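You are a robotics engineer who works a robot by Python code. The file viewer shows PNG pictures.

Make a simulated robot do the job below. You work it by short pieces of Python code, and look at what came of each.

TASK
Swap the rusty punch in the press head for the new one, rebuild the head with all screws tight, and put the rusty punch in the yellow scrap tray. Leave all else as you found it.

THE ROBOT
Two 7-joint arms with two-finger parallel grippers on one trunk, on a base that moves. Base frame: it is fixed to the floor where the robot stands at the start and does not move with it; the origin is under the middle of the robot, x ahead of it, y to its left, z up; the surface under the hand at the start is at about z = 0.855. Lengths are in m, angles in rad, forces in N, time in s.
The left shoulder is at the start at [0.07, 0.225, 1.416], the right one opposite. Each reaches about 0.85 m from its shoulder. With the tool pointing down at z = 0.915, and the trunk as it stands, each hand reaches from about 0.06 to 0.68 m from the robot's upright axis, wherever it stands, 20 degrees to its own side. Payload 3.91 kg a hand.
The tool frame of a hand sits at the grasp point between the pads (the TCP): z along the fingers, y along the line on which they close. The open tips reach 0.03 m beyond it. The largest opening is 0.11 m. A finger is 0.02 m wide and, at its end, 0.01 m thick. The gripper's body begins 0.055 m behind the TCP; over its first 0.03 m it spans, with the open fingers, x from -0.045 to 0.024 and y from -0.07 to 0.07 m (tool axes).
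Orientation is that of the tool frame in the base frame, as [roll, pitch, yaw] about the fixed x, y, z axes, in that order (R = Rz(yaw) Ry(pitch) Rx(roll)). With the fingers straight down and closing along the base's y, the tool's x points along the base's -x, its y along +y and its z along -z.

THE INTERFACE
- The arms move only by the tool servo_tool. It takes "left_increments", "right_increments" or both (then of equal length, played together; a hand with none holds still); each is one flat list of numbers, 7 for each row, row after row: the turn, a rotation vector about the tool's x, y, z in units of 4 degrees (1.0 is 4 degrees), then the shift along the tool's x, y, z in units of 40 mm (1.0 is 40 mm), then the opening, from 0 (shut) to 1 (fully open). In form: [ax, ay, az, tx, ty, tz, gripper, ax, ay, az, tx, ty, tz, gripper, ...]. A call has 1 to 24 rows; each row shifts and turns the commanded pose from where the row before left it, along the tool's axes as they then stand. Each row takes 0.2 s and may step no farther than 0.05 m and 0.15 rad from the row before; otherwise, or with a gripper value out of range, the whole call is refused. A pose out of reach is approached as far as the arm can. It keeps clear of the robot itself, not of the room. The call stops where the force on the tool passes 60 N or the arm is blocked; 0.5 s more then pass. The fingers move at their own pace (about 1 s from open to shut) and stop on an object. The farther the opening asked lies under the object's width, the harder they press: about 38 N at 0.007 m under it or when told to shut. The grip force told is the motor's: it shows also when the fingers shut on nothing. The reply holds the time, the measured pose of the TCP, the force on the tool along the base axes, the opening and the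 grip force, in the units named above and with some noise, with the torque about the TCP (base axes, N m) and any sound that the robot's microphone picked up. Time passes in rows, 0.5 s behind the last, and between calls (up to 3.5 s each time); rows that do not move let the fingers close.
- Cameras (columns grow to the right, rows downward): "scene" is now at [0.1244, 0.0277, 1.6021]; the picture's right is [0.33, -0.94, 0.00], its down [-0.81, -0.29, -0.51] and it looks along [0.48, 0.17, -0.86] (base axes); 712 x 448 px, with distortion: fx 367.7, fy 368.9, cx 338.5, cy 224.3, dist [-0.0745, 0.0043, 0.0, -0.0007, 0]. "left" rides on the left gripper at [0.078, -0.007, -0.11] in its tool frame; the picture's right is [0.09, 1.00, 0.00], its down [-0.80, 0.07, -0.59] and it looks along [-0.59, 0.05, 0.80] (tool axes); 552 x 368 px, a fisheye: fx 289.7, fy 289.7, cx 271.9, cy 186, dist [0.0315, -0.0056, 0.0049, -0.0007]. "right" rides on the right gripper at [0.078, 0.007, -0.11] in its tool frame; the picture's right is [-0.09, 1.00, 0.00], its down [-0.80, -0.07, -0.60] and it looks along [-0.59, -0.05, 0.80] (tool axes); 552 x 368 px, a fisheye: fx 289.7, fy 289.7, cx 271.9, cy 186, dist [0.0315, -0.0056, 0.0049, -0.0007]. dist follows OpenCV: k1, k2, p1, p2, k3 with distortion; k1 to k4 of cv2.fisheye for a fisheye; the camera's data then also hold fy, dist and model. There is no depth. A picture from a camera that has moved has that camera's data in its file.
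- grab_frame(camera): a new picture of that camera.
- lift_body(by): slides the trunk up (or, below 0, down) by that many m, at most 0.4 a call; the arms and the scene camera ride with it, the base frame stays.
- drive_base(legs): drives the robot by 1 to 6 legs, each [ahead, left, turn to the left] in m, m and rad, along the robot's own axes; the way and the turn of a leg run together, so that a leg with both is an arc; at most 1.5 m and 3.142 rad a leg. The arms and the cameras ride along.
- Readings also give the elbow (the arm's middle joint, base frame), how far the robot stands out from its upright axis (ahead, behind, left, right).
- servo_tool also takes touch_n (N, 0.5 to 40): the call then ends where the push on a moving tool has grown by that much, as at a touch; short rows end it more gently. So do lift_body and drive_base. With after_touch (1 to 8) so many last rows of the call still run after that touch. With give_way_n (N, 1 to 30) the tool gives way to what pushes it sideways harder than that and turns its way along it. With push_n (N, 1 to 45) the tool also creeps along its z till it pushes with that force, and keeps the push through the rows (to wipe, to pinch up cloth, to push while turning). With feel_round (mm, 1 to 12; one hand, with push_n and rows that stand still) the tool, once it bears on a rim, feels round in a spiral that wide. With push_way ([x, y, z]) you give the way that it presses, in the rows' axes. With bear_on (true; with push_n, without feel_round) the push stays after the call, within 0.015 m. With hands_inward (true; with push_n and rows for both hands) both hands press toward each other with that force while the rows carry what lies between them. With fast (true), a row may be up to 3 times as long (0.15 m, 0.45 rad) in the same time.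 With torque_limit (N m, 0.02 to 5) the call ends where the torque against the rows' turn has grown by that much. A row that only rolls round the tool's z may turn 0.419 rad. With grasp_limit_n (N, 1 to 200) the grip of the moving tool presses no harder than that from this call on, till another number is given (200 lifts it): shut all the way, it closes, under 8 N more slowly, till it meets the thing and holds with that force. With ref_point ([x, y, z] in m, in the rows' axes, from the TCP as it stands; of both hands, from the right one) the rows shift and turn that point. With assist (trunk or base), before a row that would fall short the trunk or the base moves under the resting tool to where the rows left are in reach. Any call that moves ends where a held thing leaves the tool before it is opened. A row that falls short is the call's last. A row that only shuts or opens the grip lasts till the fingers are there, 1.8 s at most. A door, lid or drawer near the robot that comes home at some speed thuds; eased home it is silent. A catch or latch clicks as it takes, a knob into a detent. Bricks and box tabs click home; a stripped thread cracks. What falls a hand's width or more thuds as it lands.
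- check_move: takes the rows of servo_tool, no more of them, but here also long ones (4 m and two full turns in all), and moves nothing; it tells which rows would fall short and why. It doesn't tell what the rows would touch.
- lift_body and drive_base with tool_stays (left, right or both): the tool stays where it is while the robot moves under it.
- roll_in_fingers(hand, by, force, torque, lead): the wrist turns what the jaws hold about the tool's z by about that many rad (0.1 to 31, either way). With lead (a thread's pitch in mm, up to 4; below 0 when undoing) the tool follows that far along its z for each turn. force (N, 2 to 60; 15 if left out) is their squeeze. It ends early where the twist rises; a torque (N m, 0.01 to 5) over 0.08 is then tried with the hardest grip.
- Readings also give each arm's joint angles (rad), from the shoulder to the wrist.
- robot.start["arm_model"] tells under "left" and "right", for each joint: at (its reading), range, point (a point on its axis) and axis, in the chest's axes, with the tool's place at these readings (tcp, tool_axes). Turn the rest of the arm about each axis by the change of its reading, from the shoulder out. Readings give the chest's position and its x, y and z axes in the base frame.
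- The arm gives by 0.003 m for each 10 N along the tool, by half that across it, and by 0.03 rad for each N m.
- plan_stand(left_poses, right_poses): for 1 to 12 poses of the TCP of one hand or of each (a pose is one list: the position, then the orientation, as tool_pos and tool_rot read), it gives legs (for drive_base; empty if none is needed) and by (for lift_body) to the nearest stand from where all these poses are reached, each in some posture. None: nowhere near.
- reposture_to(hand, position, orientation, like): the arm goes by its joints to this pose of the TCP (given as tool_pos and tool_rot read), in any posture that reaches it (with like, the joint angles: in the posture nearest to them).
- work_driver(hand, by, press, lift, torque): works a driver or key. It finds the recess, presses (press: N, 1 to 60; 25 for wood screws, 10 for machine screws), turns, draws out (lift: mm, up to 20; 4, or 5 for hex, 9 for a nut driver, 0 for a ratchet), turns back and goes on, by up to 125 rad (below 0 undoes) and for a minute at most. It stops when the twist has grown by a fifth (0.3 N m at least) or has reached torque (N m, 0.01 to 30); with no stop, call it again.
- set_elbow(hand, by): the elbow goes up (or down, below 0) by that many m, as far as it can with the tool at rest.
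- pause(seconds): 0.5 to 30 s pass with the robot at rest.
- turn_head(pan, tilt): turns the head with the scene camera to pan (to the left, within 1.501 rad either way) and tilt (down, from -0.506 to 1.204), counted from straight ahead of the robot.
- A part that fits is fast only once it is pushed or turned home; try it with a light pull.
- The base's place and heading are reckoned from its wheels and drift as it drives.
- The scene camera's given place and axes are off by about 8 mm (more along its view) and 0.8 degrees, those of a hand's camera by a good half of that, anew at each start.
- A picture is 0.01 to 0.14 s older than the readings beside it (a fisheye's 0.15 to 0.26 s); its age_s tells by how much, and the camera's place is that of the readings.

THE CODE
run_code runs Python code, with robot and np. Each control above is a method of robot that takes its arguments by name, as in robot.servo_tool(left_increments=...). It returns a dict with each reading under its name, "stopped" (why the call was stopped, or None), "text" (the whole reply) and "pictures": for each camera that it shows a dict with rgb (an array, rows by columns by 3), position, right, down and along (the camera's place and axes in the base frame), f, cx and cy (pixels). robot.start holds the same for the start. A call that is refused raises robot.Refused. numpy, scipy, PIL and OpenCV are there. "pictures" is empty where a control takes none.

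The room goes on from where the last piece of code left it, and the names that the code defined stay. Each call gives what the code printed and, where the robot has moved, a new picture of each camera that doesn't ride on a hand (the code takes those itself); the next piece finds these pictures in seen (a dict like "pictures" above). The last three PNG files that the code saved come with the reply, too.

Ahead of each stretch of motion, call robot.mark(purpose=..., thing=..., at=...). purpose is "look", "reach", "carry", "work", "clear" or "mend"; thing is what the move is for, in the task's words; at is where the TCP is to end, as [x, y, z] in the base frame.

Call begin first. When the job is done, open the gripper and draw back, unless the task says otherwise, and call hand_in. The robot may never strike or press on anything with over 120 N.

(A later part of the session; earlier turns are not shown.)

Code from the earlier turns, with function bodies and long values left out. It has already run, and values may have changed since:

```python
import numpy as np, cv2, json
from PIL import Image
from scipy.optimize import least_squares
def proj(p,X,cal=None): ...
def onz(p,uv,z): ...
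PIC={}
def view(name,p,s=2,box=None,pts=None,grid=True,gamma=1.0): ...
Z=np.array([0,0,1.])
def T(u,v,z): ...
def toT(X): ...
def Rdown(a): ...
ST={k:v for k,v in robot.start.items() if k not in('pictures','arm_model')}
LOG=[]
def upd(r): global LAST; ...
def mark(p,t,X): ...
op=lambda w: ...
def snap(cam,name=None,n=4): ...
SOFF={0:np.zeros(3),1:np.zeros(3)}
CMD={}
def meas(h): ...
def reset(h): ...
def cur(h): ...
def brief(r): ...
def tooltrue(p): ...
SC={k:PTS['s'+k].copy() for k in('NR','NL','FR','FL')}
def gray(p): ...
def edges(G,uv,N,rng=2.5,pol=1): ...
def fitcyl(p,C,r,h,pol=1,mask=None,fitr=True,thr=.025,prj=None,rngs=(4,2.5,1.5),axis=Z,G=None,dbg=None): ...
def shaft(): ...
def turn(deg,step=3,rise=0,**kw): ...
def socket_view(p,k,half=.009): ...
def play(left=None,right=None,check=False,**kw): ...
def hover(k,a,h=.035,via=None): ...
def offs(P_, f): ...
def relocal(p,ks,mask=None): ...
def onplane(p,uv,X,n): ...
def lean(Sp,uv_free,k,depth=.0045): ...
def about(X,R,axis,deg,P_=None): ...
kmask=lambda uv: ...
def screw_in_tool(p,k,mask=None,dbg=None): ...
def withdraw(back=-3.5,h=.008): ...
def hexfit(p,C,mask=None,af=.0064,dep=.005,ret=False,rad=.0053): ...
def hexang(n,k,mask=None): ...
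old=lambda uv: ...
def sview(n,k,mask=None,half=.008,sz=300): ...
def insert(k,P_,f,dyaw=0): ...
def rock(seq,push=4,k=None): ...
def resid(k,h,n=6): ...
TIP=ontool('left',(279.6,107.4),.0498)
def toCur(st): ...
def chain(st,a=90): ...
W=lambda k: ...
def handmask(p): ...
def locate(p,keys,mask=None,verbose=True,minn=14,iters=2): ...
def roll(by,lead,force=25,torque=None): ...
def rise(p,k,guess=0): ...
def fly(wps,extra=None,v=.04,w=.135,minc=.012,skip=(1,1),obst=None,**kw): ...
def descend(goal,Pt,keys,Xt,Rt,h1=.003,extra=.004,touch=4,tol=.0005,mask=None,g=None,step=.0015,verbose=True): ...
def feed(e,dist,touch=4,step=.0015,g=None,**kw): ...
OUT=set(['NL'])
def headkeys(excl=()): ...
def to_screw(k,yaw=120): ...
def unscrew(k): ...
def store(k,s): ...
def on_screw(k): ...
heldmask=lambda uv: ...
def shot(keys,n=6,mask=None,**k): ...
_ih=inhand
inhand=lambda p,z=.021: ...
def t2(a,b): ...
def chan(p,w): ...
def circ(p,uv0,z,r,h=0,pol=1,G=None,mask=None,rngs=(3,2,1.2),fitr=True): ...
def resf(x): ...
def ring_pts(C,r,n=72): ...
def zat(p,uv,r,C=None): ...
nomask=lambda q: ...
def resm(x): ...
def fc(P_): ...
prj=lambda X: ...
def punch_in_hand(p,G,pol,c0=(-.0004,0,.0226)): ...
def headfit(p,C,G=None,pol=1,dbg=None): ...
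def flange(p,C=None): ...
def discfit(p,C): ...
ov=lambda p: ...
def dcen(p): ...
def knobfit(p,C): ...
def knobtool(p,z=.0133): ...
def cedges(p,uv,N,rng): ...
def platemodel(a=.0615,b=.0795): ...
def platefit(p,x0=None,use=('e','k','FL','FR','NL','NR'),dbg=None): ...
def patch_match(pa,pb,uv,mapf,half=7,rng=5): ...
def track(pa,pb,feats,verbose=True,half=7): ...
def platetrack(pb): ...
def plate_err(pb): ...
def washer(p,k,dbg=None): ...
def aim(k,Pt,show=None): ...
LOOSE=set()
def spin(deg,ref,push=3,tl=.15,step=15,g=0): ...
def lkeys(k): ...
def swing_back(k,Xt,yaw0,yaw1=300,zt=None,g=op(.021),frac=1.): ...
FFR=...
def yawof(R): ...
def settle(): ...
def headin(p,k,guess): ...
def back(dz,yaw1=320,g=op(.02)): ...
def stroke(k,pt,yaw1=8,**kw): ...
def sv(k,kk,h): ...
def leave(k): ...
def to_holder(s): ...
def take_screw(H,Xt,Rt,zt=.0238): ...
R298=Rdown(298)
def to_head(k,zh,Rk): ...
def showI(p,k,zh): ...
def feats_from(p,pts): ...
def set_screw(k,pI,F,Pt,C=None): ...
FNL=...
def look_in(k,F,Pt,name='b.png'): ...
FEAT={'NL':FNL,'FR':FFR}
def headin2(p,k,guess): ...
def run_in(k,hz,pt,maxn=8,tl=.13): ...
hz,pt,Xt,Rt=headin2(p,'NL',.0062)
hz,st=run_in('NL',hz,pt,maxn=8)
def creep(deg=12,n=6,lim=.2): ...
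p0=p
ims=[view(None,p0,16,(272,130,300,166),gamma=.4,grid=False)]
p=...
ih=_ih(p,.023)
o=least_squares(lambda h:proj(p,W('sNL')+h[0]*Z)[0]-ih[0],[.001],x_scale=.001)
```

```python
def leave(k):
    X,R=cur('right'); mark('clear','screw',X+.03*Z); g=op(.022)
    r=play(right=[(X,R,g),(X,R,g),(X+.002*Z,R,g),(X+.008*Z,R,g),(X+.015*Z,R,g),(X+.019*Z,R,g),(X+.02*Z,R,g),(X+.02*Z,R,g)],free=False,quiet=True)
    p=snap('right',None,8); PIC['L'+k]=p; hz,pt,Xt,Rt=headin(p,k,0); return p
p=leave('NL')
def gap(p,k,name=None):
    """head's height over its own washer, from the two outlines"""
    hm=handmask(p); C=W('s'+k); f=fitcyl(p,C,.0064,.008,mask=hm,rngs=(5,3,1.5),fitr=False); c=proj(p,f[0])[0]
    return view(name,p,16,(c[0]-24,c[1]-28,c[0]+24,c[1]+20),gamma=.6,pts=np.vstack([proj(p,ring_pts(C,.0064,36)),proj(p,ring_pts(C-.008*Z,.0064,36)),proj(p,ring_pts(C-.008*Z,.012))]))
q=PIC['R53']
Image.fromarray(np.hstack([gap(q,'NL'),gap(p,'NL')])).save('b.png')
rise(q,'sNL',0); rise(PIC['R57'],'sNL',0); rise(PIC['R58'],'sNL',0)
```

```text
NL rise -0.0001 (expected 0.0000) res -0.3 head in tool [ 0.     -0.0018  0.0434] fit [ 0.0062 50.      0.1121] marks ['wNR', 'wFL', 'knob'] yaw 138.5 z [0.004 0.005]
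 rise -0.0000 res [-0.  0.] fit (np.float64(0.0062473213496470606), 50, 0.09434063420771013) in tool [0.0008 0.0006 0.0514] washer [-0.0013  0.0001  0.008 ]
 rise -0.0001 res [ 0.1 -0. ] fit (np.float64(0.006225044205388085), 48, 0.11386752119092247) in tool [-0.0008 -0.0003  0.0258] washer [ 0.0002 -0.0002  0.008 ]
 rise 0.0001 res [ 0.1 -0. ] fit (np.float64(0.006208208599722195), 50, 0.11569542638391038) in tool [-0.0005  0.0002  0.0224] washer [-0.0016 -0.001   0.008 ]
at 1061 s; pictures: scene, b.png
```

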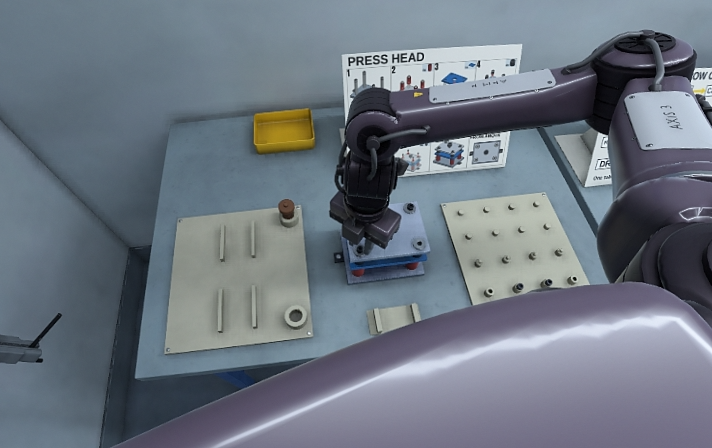

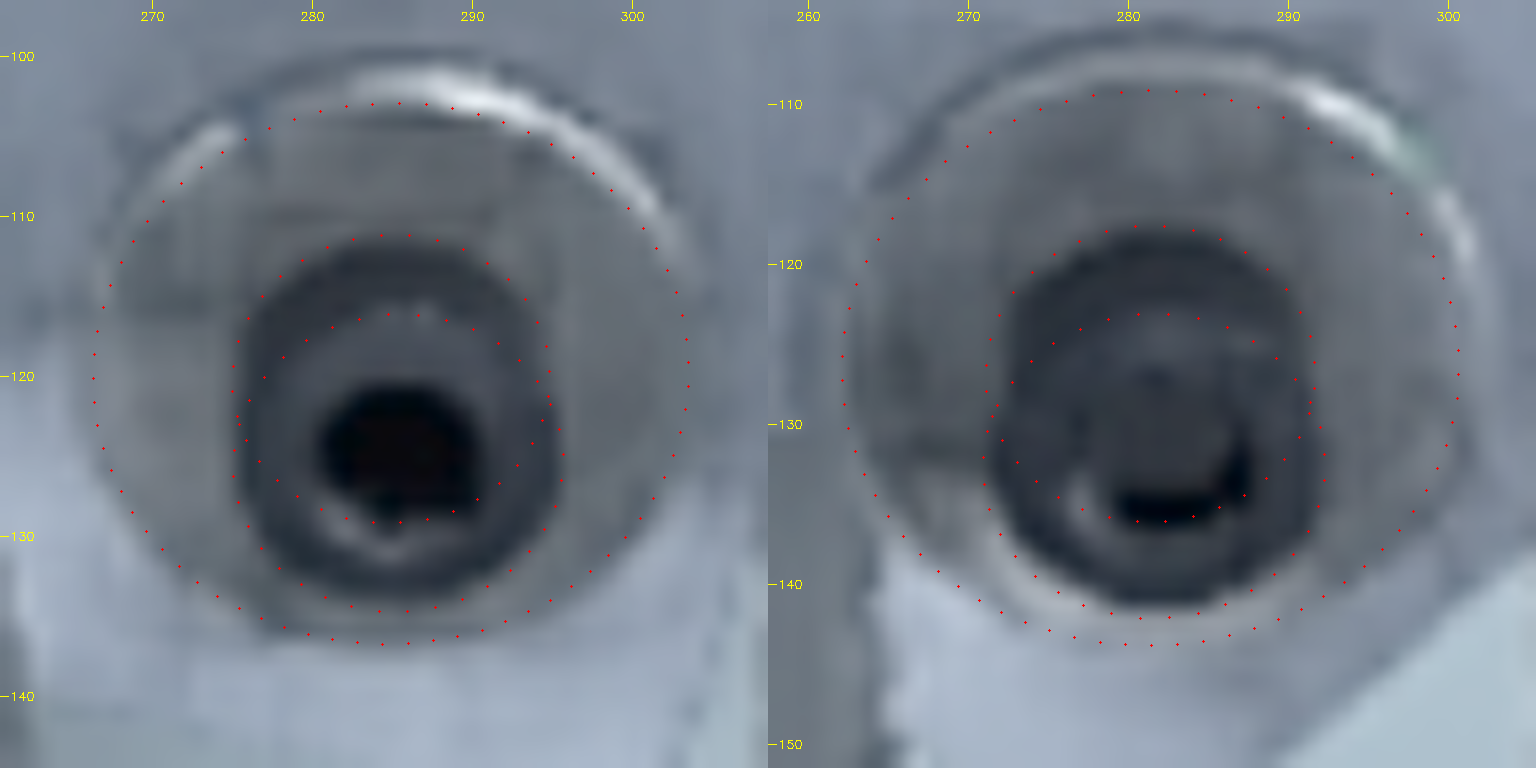

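```python
LOOSE.discard('NL')
p,Xt,Rt,H=to_holder('s3')
res=take_screw(H,Xt,Rt,zt=.0232)
if res and abs(ST['right_opening']-.0116)<.0015:
    p,ZH=res; p=to_head('FL',ZH,R298); Xt,Rt,PtS,a,b=showI(p,'FL',ZH)
```

```text
r T[ 0.4124 -0.3004  0.9308] err[-1.9 -0.2  2. ]/[-0.   0.1 -0.1] yaw -145.3 z[-0.002 -0.001 -1.   ] F[0.4 0.8 1. ] M[0.02 0.03 0.02] op 0.0242 gf 0
 head [ 0.4154 -0.3006  0.8809] [ 0.0063 50.      0.1249] in tool [0.0004 0.0022 0.0485]
 head in tool [0.0008 0.0007 0.0229] [ 0.0064 26.      0.1528] z 0.9037
 r T[ 0.4156 -0.3026  0.9028] err[-1.  -0.7 -0.9]/[ 0.   0.4 -0.1] yaw -145.3 z[-0.008  0.    -1.   ] F[ 0.  -0.8  1.7] M[-0.03 -0.05  0.02] op 0.0175 gf 38
 gripped: head z_tool 0.0234 (array([285.9021, 151.2169]), array([-0.0013, -0.0003,  0.0234]), (27, 0.15486012388187526))
at 1069 s; pictures: scene
```

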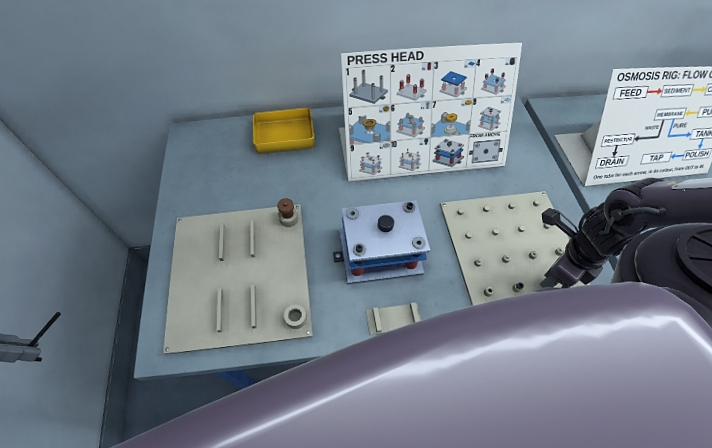

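```python
X,R=cur('right'); mark('mend','screw',X+.002*Z); X1=X+.0018*Z+R@np.array([-.0006,0,0])
r=play(right=[(X,R,op(.022)),(X,R,op(.022)),(X1,R,op(.022)),(X1,R,op(.02)),(X1,R,op(.016)),(X1,R,0),(X1,R,0),(X1,R,0)],free=False,quiet=True); print(brief(r).split('\n')[2])
p=snap('right',None,6); Xt,Rt=tooltrue(p); ZH=Xt[2]-H[2]; print(ZH,_ih(p,ZH)); view('c.png',p,14,(268,118,304,166),gamma=.5)
if abs(ST['right_opening']-.0116)<.0015:
    p=to_head('FL',ZH,R298); Xt,Rt,PtS,a,b=showI(p,'FL',ZH)
```

```text
r T[ 0.4158 -0.3013  0.9044] err[-0.3  1.  -1.1]/[-0.1 -0.  -0.1] yaw -145.2 z[-0.001 -0.002 -1.   ] F[-0.   0.5 -0.5] M[-0.01 -0.02  0.  ] op 0.0114 gf 38
0.024325084615758663 (array([285.8303, 148.31  ]), array([-0.    , -0.0002,  0.0243]), (13, 0.11535076466401856))
 r T[0.5849 0.1012 1.0103] err[ 0.  -0.6 -0.1]/[-0.2 -0.  -0. ] yaw -62.0 z[ 0.    -0.004 -1.   ] F[-0.1 -0.1  0.3] M[0. 0. 0.] op 0.0114 gf 38 {"right joints allow a turn about the tool's z of": [5.585, -0.524]}
 in hand (array([285.6041, 148.0803]), array([ 0.0001, -0.0003,  0.0243]), (13, 0.11215943165785255))
 locate [('wNR', [0.3, -0.0]), ('sNL', [0.1, -0.4]), ('knob', [-0.1, 0.5]), ('wFL', [-0.5, -0.1])] TCP [0.5846 0.103  1.0097] vs cmd [-0.3  1.2 -0.7] vs read [-0.3  1.9 -0.6]
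washer model [0.5849 0.1021 0.9611] hole (array([0.5852, 0.1026, 0.9611]), 17) rim (array([0.5853, 0.1035, 0.9611]), np.float64(0.0121)) Pt [ 0.0001 -0.0003  0.0423]
at 1078 s; pictures: scene, c.png, a.png, b.png
```

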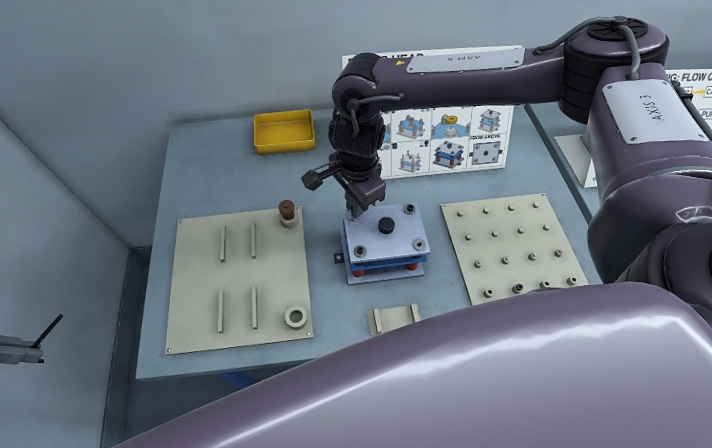

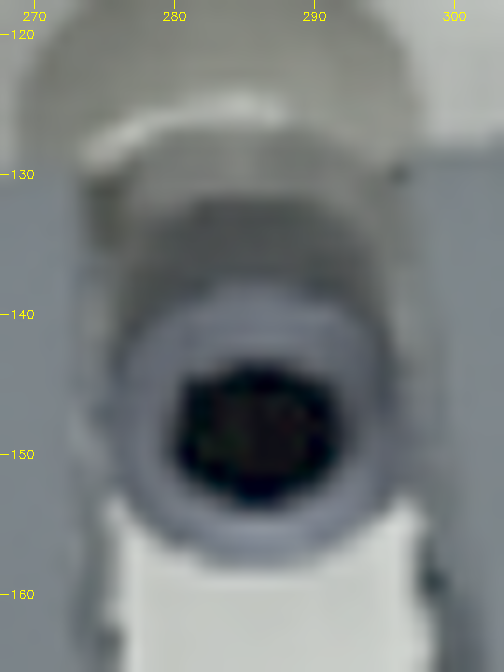

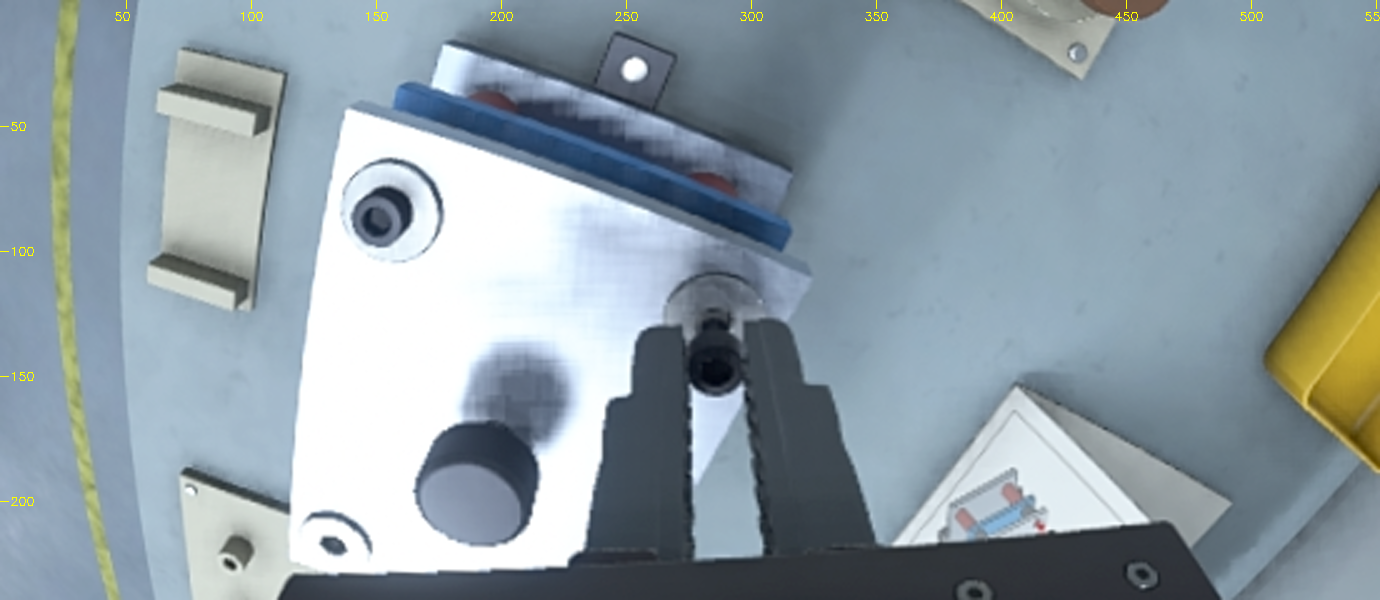

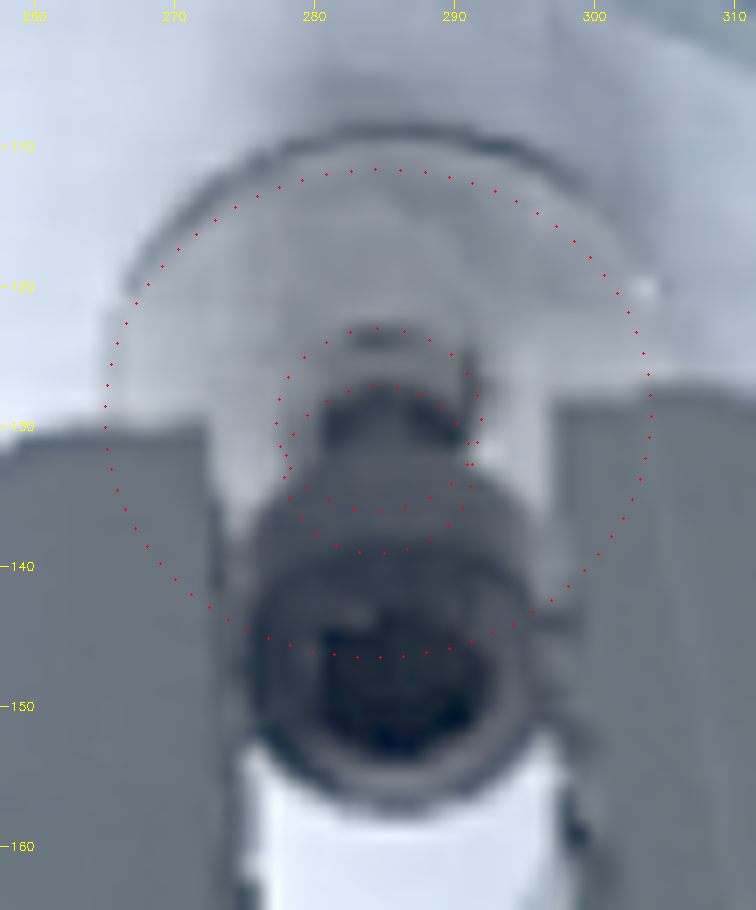

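```python
PtS=np.array([.0001,.0002,.0423])
FFL=feats_from(p,[(380,215,.967),(347,109,.957),(403,87,.92),(447,44,.865),(634,69,.86),(182,51,.856),(286,74,.856),(252,306,.86),(190,488,.858),(1077,53,.858),(790,172,.865),(1018,388,.87),(476,540,.983),(790,228,.92)]); FEAT['FL']=FFL
res=set_screw('FL',PIC['IFL'],FFL,PtS,C=W('wFL')+T(.0002,.0004,0))
if res:
    off,p,Xt,Rt=res; ih=_ih(p,.0245); o=least_squares(lambda h:proj(p,W('sFL')+h[0]*Z)[0]-ih[0],[.006],x_scale=.001); print(' rise if on axis %.4f'%o.x[0],o.fun.round(1),'F tool',(Rt.T@np.array(ST['right_force'])).round(1))
```

```text
track n 14 res [0.1 0.  0.2 0.1 0.1 0.1 0.1 0.2 0.1 0.2 0.4 0.1 0.1 0.1] TCP [0.585  0.1018 1.007 ] vs cmd [-0.1  0.3  0.2]
 to go [-0.2  0.9 -3.6]
 feed stopped in row 10  F [ 1.1  0.8 -1.7] went 0.0067
 track n 13 res [0.1 0.1 0.  0.  0.1 0.2 0.  0.1 0.1 0.1 0.2 0.4 0.2] TCP [0.5854 0.1019 0.9988] vs cmd [ 0.5 -0.2 -1.3]
 tip [0.5857 0.1017 0.9565] off [ 0.6 -0.8 -4.5] in hand (array([285.7797, 147.7684]), array([ 0.0003, -0.0002,  0.0243]), (13, 0.13224641442116353))
 rise if on axis 0.0061 [-0.5  0. ] F tool [0.2 1.4 1.7]
at 1081 s; pictures: scene, b.png
```

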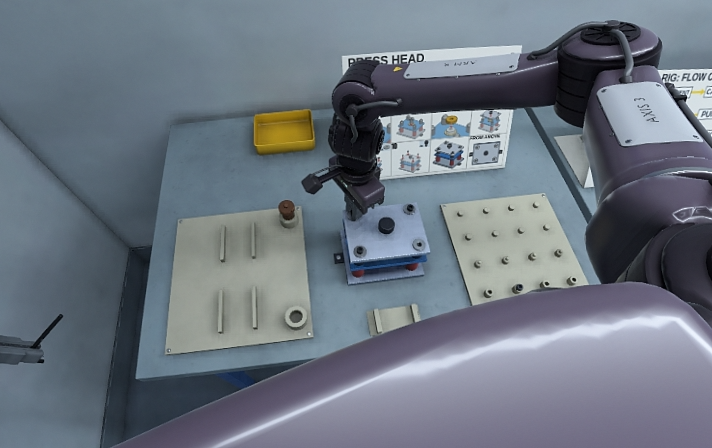

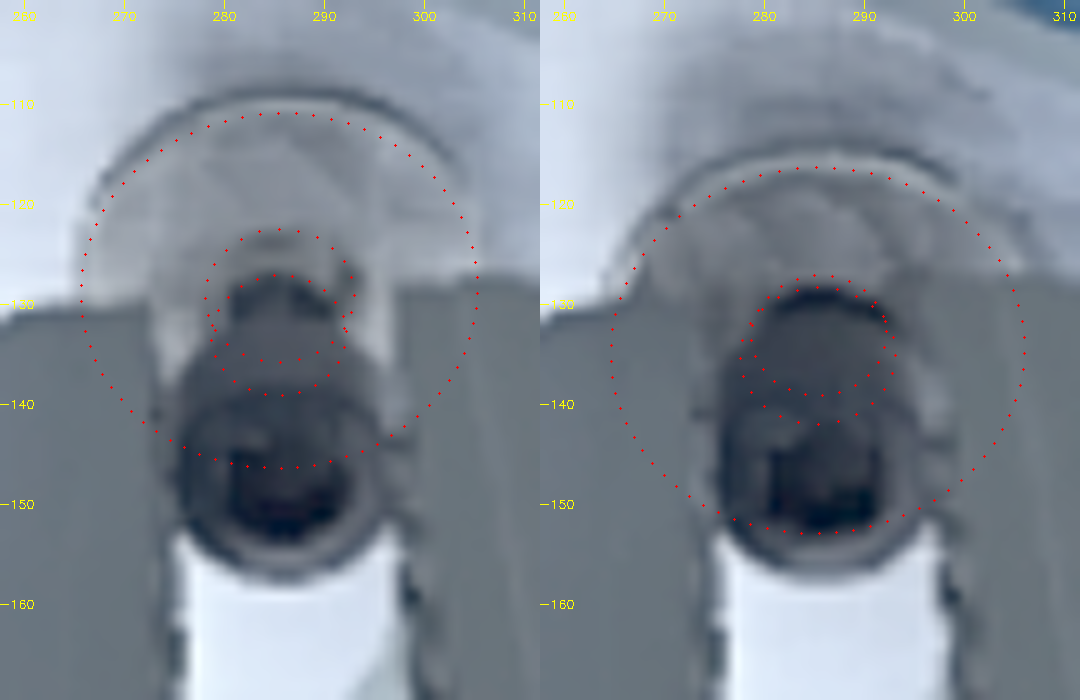

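```python
def start_thread(k,ref):
    mark('work','screw',W('s'+k)+.025*Z)
    r=spin(285,ref,push=2.5,step=16)
    LOOSE.add(k); OUT.discard(k)
    X,R=cur('right'); CMD['right']=(X,Rdown(yawof(R)))
    p=back(.0005,298); hz,pt,Xt,Rt=headin2(p,k,.0053)
    view('b.png',p,14,(258,105,312,170),gamma=.5,pts=np.vstack([proj(p,ring_pts(W('w'+k),.012)),proj(p,ring_pts(W('s'+k)+hz*Z,.0064,24))]))
    return hz,pt,r['stopped']
hz,pt,st=start_thread('FL',(.0003,0))
if not st and np.linalg.norm(pt[:2])<.003:
    hz,st=run_in('FL',hz,pt,maxn=7); print(hz,st)
```

```text
t=1085.8 stopped=None  r T[0.5864 0.1019 0.9973] err[0. 0. 0.]/[0. 0. 0.] yaw 12.7 z[-0.007 -0.004 -1.   ] F[ 0.9 -0.4  1.3] M[ 0.04 -0.01  0.03] op 0.0114 gf 38 dz -0.0028 {}
 FL rise 0.0052 (expected 0.0053) res -0.5 head in tool [ 0.0004 -0.0006  0.0228] fit [ 0.0064 44.      0.0938] yaw 298.2 z [ 0.    -0.009]
 stroke 290 deg F0 [-2.1 -0.7  0. ] F [-0.1  3.5 -0.1] M [-0.01 -0.03 -0.02] op 0.0114 None
 FL rise 0.0041 (expected 0.0042) res -0.4 head in tool [ 0.0006 -0.0011  0.0219] fit [ 0.0064 44.      0.1317] yaw 298.4 z [ 0.001 -0.008]
 stroke 290 deg F0 [0.5 0.3 0.2] F [1.3 3.3 0.3] M [ 0.09 -0.03  0.06] op 0.0116 None
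 FL rise 0.0032 (expected 0.0031) res -0.5 head in tool [-0.0004 -0.0001  0.0226] fit [ 0.0064 49.      0.1385] yaw 298.4 z [ 0.001 -0.009]
 stroke 290 deg F0 [-0.8 -1.   0.5] F [2.6 4.9 0.3] M [ 0.06 -0.01  0.02] op 0.0119 None
 FL rise 0.0023 (expected 0.0022) res -0.4 head in tool [-0.0012  0.0014  0.023 ] fit [ 0.0063 50.      0.0937] yaw 298.6 z [-0.001 -0.008]
 stroke 289 deg F0 [0.  1.2 0.3] F [-2.5  4.5  0.7] M [0.1  0.08 0.02] op 0.0121 None
 FL rise 0.0013 (expected 0.0012) res -0.6 head in tool [ 0.0009 -0.0001  0.024 ] fit [ 0.0063 50.      0.117 ] yaw 298.5 z [-0.    -0.007]
 stroke 289 deg F0 [-0.8  1.5  0.7] F [ 1.1  3.4 -0.2] M [0.03 0.01 0.07] op 0.0117 None
 FL rise 0.0005 (expected 0.0003) res -0.5 head in tool [-0.0016  0.0002  0.0228] fit [ 0.0063 50.      0.1363] yaw 298.8 z [ 0.001 -0.007]
 stroke 88 deg F0 [-0.9 -1.4  1.3] F [-0.1 -0.2  1.8] M [ 0.03  0.02 -0.04] op 0.0118 stopped in row 9 (right hand): the torque grew by the amount asked; the commanded pose is now the measured one
0.00010495204807434231 stopped in row 9 (right hand): the torque grew by the amount asked; the commanded pose is now the measured one
at 1150 s; pictures: scene, b.png
```

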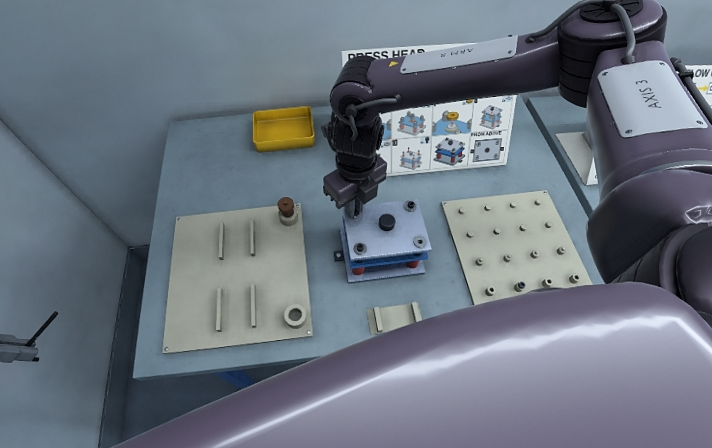

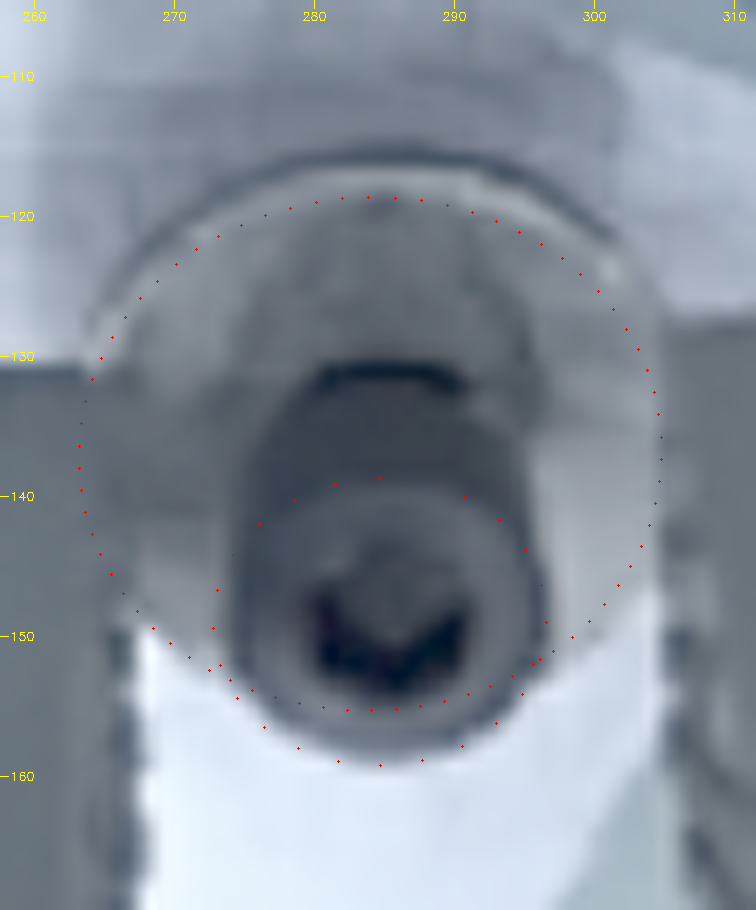

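```python
p=leave('FL'); LOOSE.discard('FL'); gap(p,'FL','c.png')
p,Xt,Rt,H=to_holder('s2')
res=take_screw(H,Xt,Rt,zt=.0246)
if res and abs(ST['right_opening']-.0116)<.0015:
    p,ZH=res; p=to_head('NR',ZH,R298); Xt,Rt,PtS,a,b=showI(p,'NR',ZH)
```

```text
FL rise -0.0004 (expected 0.0000) res -0.0 head in tool [ 0.0012 -0.0006  0.0443] fit [ 0.0063 50.      0.1056] marks ['sFR'] yaw 210.3 z [-0.01  -0.008]
 r T[ 0.4165 -0.2336  0.9271] err[0.5 0.2 0.1]/[0.1 0.  0.1] yaw -144.8 z[-0.     0.002 -1.   ] F[0.1 0.2 0.6] M[ 0.    0.   -0.03] op 0.0238 gf 0
 head [ 0.4141 -0.2327  0.881 ] [ 0.0064 45.      0.0947] in tool [-0.0018 -0.002   0.0469]
 head in tool [ 0.0012 -0.0009  0.0239] [ 0.0064 17.      0.1801] z 0.9049
 r T[ 0.4168 -0.2344  0.9046] err[ 2.9 -2.2 -0.4]/[-0.   0.2  0. ] yaw -144.9 z[-0.004  0.    -1.   ] F[-1.5 -1.1  0.2] M[ 0.    0.01 -0.01] op 0.0118 gf 38
 gripped: head z_tool 0.0235 (array([282.1432, 150.2354]), array([-0.0006, -0.0023,  0.0235]), (11, 0.2128089921383523))
 r T[ 0.5032 -0.0179  1.0051] err[ 0.8  0.1 -2.9]/[-0.1 -0.   0.1] yaw -61.8 z[ 0.    -0.002 -1.   ] F[-0.4  0.   0.7] M[ 0.03 -0.    0.  ] op 0.0117 gf 38 {"right joints allow a turn about the tool's z of": [5.585, -0.349]}
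 in hand (array([286.0243, 152.2492]), array([-0.002 , -0.0002,  0.0235]), (13, 0.12890757281153026))
 locate [('sFL', [-0.1, -0.4]), ('sFR', [0.1, -0.3]), ('knob', [0.1, 0.8]), ('wNR', [-0.1, -0.1])] TCP [ 0.5037 -0.0165  1.0064] vs cmd [ 1.3  1.5 -1.5] vs read [0.5 1.4 1.3]
washer model [ 0.502  -0.018   0.9609] hole (array([ 0.5018, -0.0173,  0.9609]), 17) rim (array([ 0.5019, -0.0167,  0.9609]), np.float64(0.0121)) Pt [-0.002  -0.0002  0.0415]
at 1166 s; pictures: scene, c.png, a.png, b.png
```

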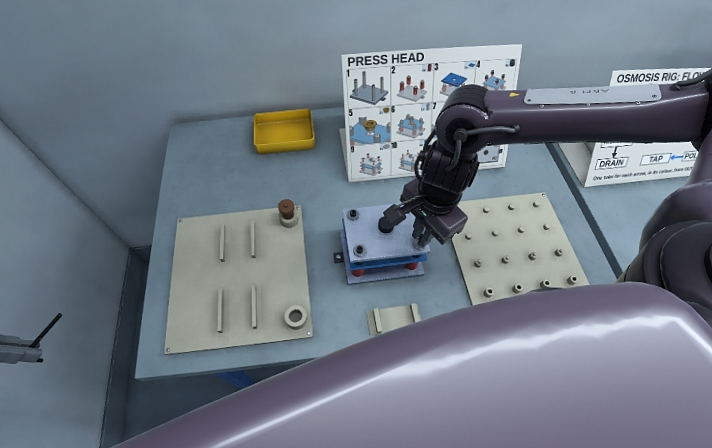

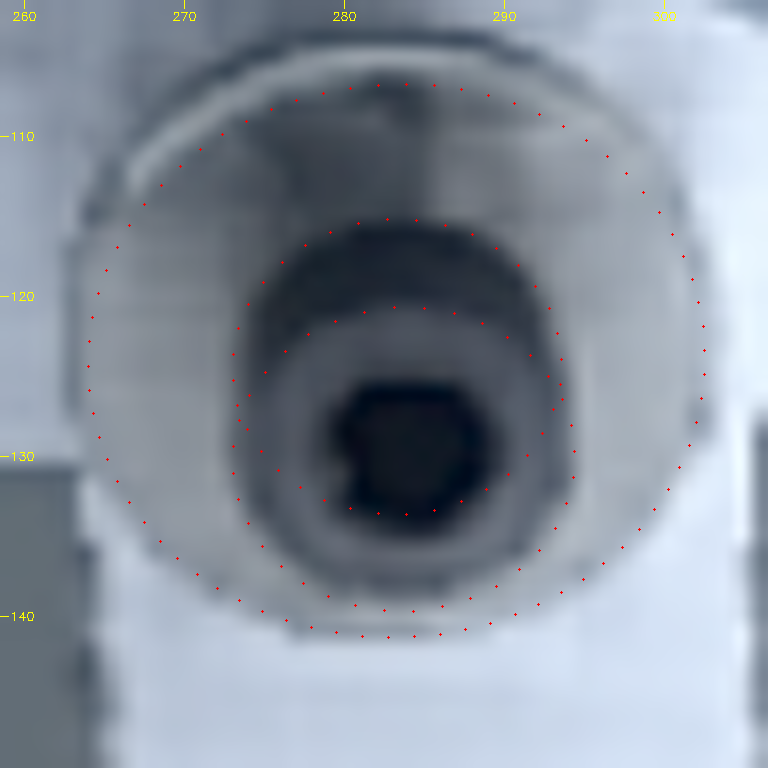

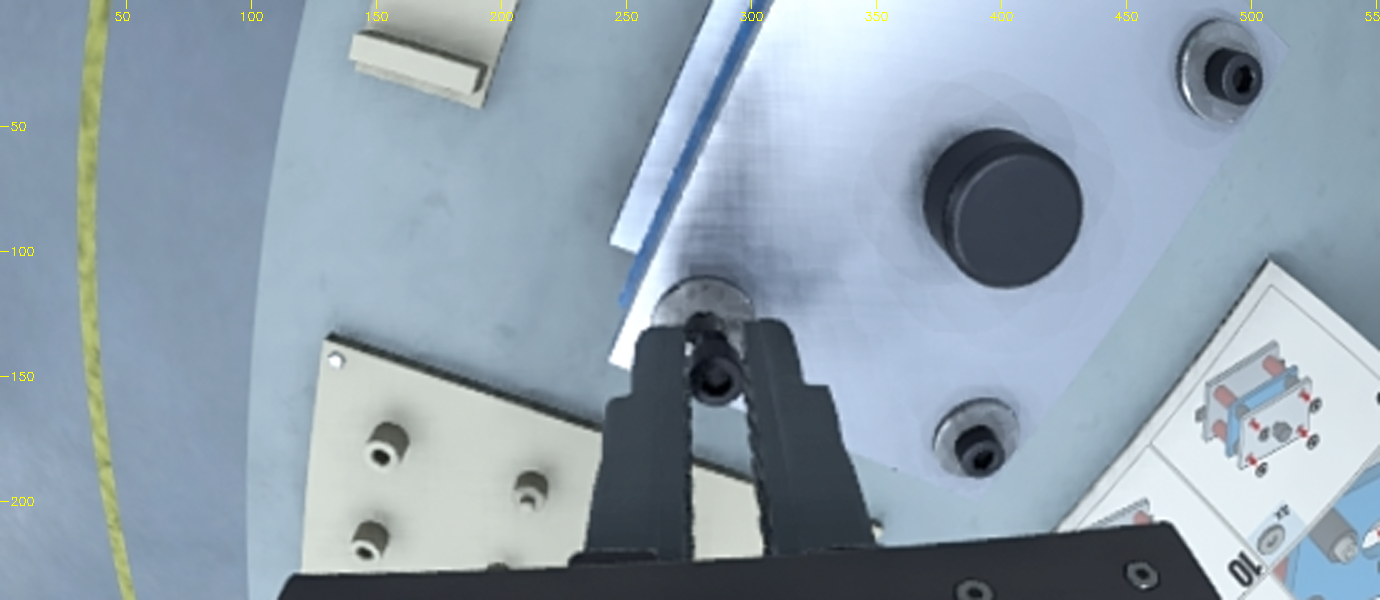

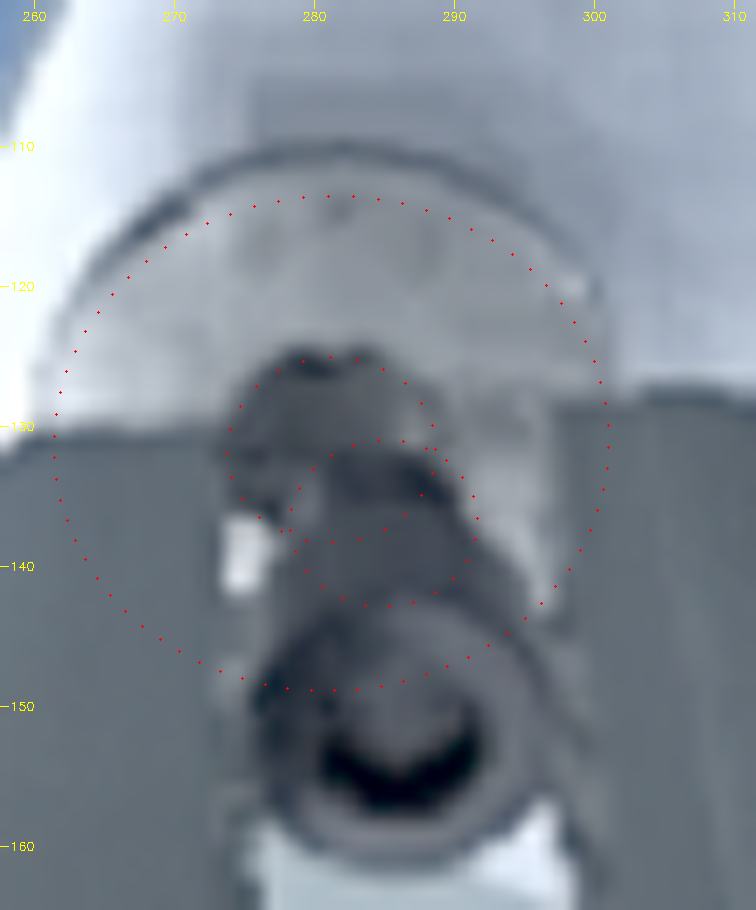

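```python
PtS=np.array([-.0023,0.,.0415])
FNR=feats_from(p,[(1236,77,.967),(980,454,.967),(1005,283,.983),(1075,215,.983),(985,135,.97),(612,240,.865),(612,360,.957),(334,358,.858),(384,450,.87),(531,492,.866),(370,545,.87),(482,104,.856),(356,48,.866),(1270,260,.87)]); FEAT['NR']=FNR
res=set_screw('NR',PIC['INR'],FNR,PtS,C=W('wNR')+T(-.0002,.0006,0))
if res:
    off,p,Xt,Rt=res; ih=_ih(p,.0235); o=least_squares(lambda h:proj(p,W('sNR')+h[0]*Z)[0]-ih[0],[.006],x_scale=.001); print(' rise if on axis %.4f'%o.x[0],o.fun.round(1),'F tool',(Rt.T@np.array(ST['right_force'])).round(1))
```

```text
track n 13 res [0.  0.  0.  0.1 0.2 0.  0.1 0.1 0.1 0.1 0.  0.1 0.1] TCP [ 0.4997 -0.0171  1.008 ] vs cmd [ 0.1 -0.3  1.3]
 to go [ 0.9  1.9 -5.6]
at 1167 s; pictures: scene, b.png
```

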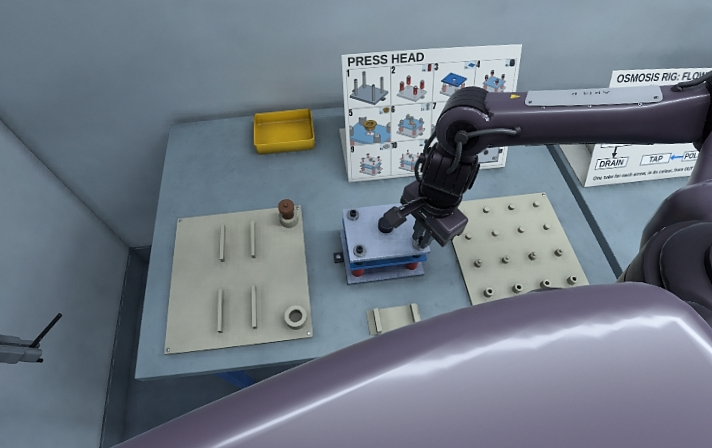

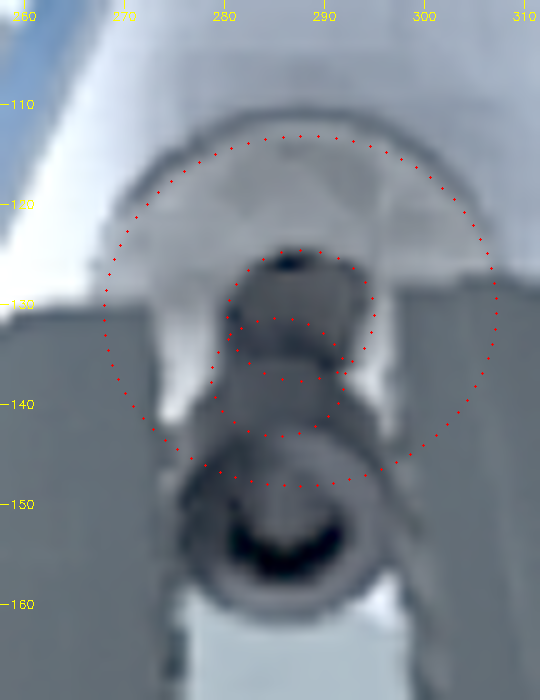

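```python
def set_screw2(k,pNow,F,Pt,C,gain=.7):
    pI=PIC['I'+k]; Xt,Rt=tooltrue(pNow); e=C-(Xt+Rt@Pt); X,R=cur('right'); X1=X+e*np.array([gain,gain,1])+.003*Z
    r=play(right=[(np.r_[X1[:2],(X1[2]+X[2])/2],R,0),(X1,R,0),(X1,R,0)],free=False,quiet=True,touch_n=3)
    if r['stopped']: print(brief(r))
    p=snap('right',None,8); PIC['A%d'%len(PIC)]=p; Xt,Rt=track(pI,p,F); e=C-(Xt+Rt@Pt); print(' to go',(toT(e)*1e3).round(1))
    im1=view(None,p,10,(258,100,312,170),gamma=.5,pts=np.vstack([proj(p,ring_pts(C,.012)),proj(p,ring_pts(C,.0045,24)),prj(ring_pts(Pt,.004,24))]))
    if np.linalg.norm(e[:2])>.0018: Image.fromarray(im1).save('b.png'); return None
    r=feed(e*.7,-e[2]+.0075,touch=3,step=.001)
    p=snap('right',None,8); PIC['A%d'%len(PIC)]=p; Xt,Rt=track(pI,p,F); tip=Xt+Rt@Pt; print(' tip',toT(tip).round(4),'off',(toT(tip-C)*1e3).round(1),'in hand',_ih(p,Pt[2]-.018))
    im2=view(None,p,10,(258,100,312,170),gamma=.5,pts=np.vstack([proj(p,ring_pts(C,.012)),proj(p,ring_pts(C,.0045,24)),prj(ring_pts(Pt,.004,24))]))
    Image.fromarray(np.hstack([im1,im2])).save('b.png'); return tip-C,p,Xt,Rt
pN=PIC[[k for k in PIC if k.startswith('A')][-1]]
res=set_screw2('NR',pN,FNR,PtS,W('wNR')+T(-.0002,.0005,0))
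if res:
    off,p,Xt,Rt=res; ih=_ih(p,.0235); o=least_squares(lambda h:proj(p,W('sNR')+h[0]*Z)[0]-ih[0],[.006],x_scale=.001); print(' rise if on axis %.4f'%o.x[0],o.fun.round(1),'F tool',(Rt.T@np.array(ST['right_force'])).round(1))
```

```text
track n 13 res [0.  0.  0.1 0.2 0.1 0.  0.1 0.1 0.1 0.1 0.1 0.  0. ] TCP [ 0.5002 -0.0153  1.0053] vs cmd [-0.1  0.3  1.2]
 to go [ 0.5 -0.1 -2.8]
 feed stopped in row 9 ( F [-2.2 -0.9  1.3] went 0.0043
 track n 13 res [0.1 0.1 0.1 0.1 0.1 0.1 0.2 0.  0.2 0.3 0.1 0.1 0.2] TCP [ 0.501  -0.0162  0.9995] vs cmd [ 0.4 -0.6 -0.3]
 tip [ 0.5021 -0.0185  0.958 ] off [ 0.3 -1.  -2.9] in hand (array([286.1799, 150.9981]), array([-0.0012, -0.0001,  0.0235]), (13, 0.12346681431620185))
 rise if on axis 0.0059 [ 0.4 -0. ] F tool [ 0.3 -2.4 -1.3]
at 1170 s; pictures: scene, b.png
```

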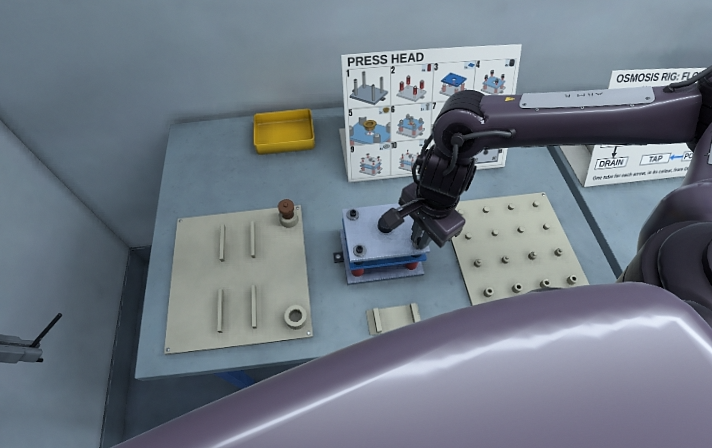

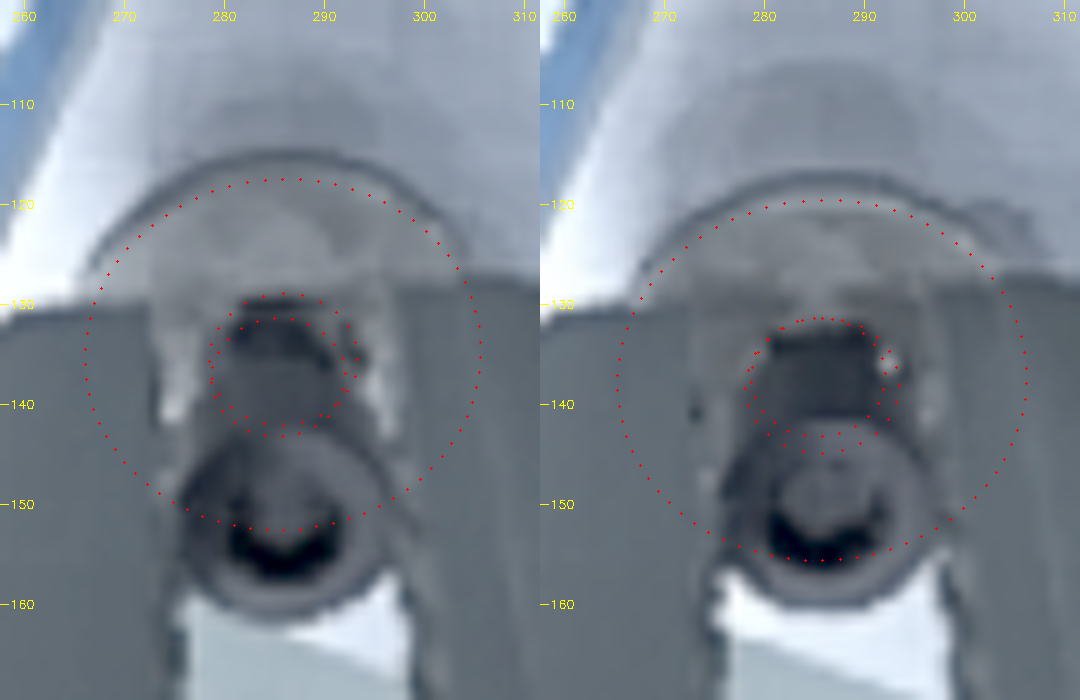

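```python
hz,pt,st=start_thread('NR',(-.0016,-.0003))
if not st and np.linalg.norm(pt[:2])<.003:
    hz,st=run_in('NR',hz,pt,maxn=7); print(hz,st)
```

```text
t=1174.9 stopped=None  r T[ 0.5005 -0.0197  0.999 ] err[0. 0. 0.]/[0. 0. 0.] yaw 13.0 z[-0.003 -0.002 -1.   ] F[-2.1 -1.8  3.3] M[-0.04  0.    0.05] op 0.0115 gf 39 dz -0.0008 {}
 NR rise 0.0054 (expected 0.0053) res 0.5 head in tool [-0.0017  0.0009  0.0239] fit [ 0.0063 45.      0.0904] yaw 298.2 z [-0.002 -0.006]
 stroke 290 deg F0 [ 2.6 -0.2  0.4] F [ 0.4  0.9 -0.6] M [ 0.02 -0.01  0.  ] op 0.0118 None
 NR rise 0.0042 (expected 0.0044) res 0.5 head in tool [ 0.0006 -0.0003  0.0217] fit [ 0.0064 44.      0.1541] yaw 298.1 z [-0.002 -0.005]
 stroke 290 deg F0 [0.1 1.4 0. ] F [ 1.8  0.2 -0.6] M [ 0.01 -0.03 -0.01] op 0.0119 None
 NR rise 0.0033 (expected 0.0033) res 0.7 head in tool [-0.0009  0.0009  0.0226] fit [ 0.0063 50.      0.1119] yaw 298.3 z [0.002 0.   ]
 stroke 290 deg F0 [-0.3  0.7  0.2] F [-3.3  1.3  0.1] M [-0.02  0.13 -0.01] op 0.0122 None
 NR rise 0.0027 (expected 0.0023) res 0.5 head in tool [-0.0008 -0.0006  0.0216] fit [ 0.0063 49.      0.1136] yaw 298.2 z [-0.001 -0.004]
 stroke 290 deg F0 [0.9 1.1 0.4] F [ 0.9  5.  -0.5] M [ 0.07 -0.04 -0.01] op 0.0119 None
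 NR rise 0.0016 (expected 0.0015) res 0.5 head in tool [ 0.0005 -0.0004  0.024 ] fit [ 0.0063 48.      0.1168] yaw 298.5 z [-0.003 -0.001]
 stroke 289 deg F0 [ 0.2  0.3 -0.1] F [-0.5  3.3  0.5] M [-0.01  0.01  0.08] op 0.0116 None
 NR rise 0.0005 (expected 0.0005) res 0.5 head in tool [ 0.0004 -0.0008  0.0246] fit [ 0.0063 49.      0.1229] yaw 298.7 z [-0.001 -0.001]
 stroke 65 deg F0 [0.5 1.1 0.2] F [-0.5  0.9  0.4] M [ 0.04 -0.   -0.03] op 0.0112 stopped in row 7 (right hand): the torque grew by the amount asked; the commanded pose is now the measured one
0.00025818649423590165 stopped in row 7 (right hand): the torque grew by the amount asked; the commanded pose is now the measured one
at 1237 s; pictures: scene, b.png
```

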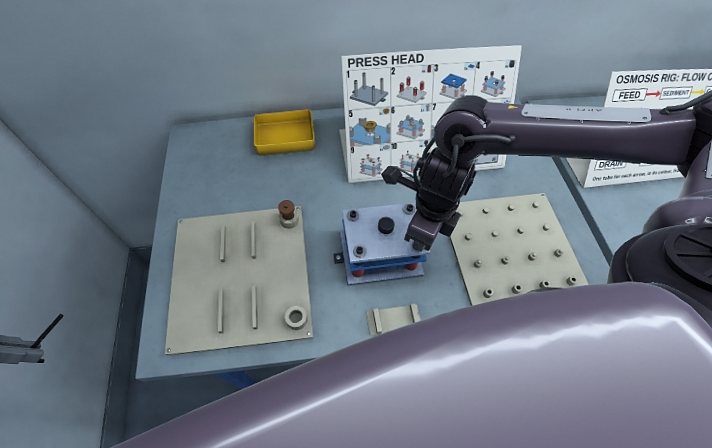

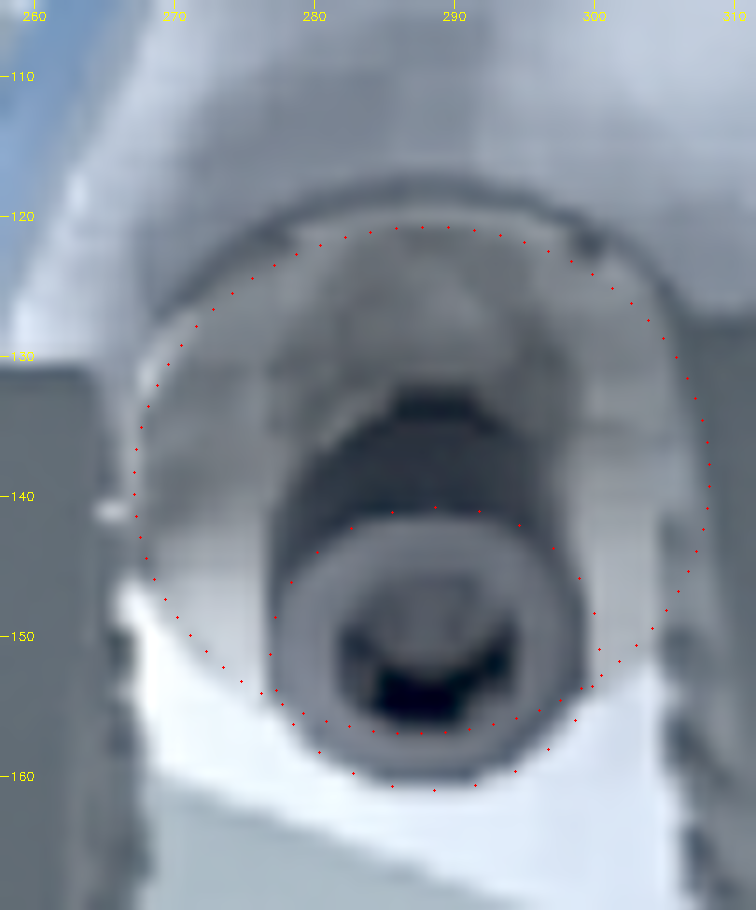

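```python
p=leave('NR'); LOOSE.discard('NR'); view('a.png',p,2.5,(0,0,552,240),gamma=.8)
print(TIP,SC,SOFF)
```

```text
NR rise -0.0001 (expected 0.0000) res -0.3 head in tool [ 0.0014 -0.0006  0.0437] fit [ 0.0062 50.      0.0989] marks ['sFR', 'knob'] yaw 234.0 z [-0.003 -0.006]
[0.0151 0.0006 0.0498] {'NR': array([0.4779, 0.1585, 0.9685]), 'NL': array([0.4355, 0.2702, 0.9684]), 'FR': array([0.5563, 0.1881, 0.9682]), 'FL': array([0.5138, 0.2999, 0.9681])} {0: array([ 0.0012, -0.0031, -0.0009]), 1: array([0., 0., 0.]), 2: array([ 0.0005, -0.0037, -0.0076])}
at 1239 s; pictures: scene, a.png
```

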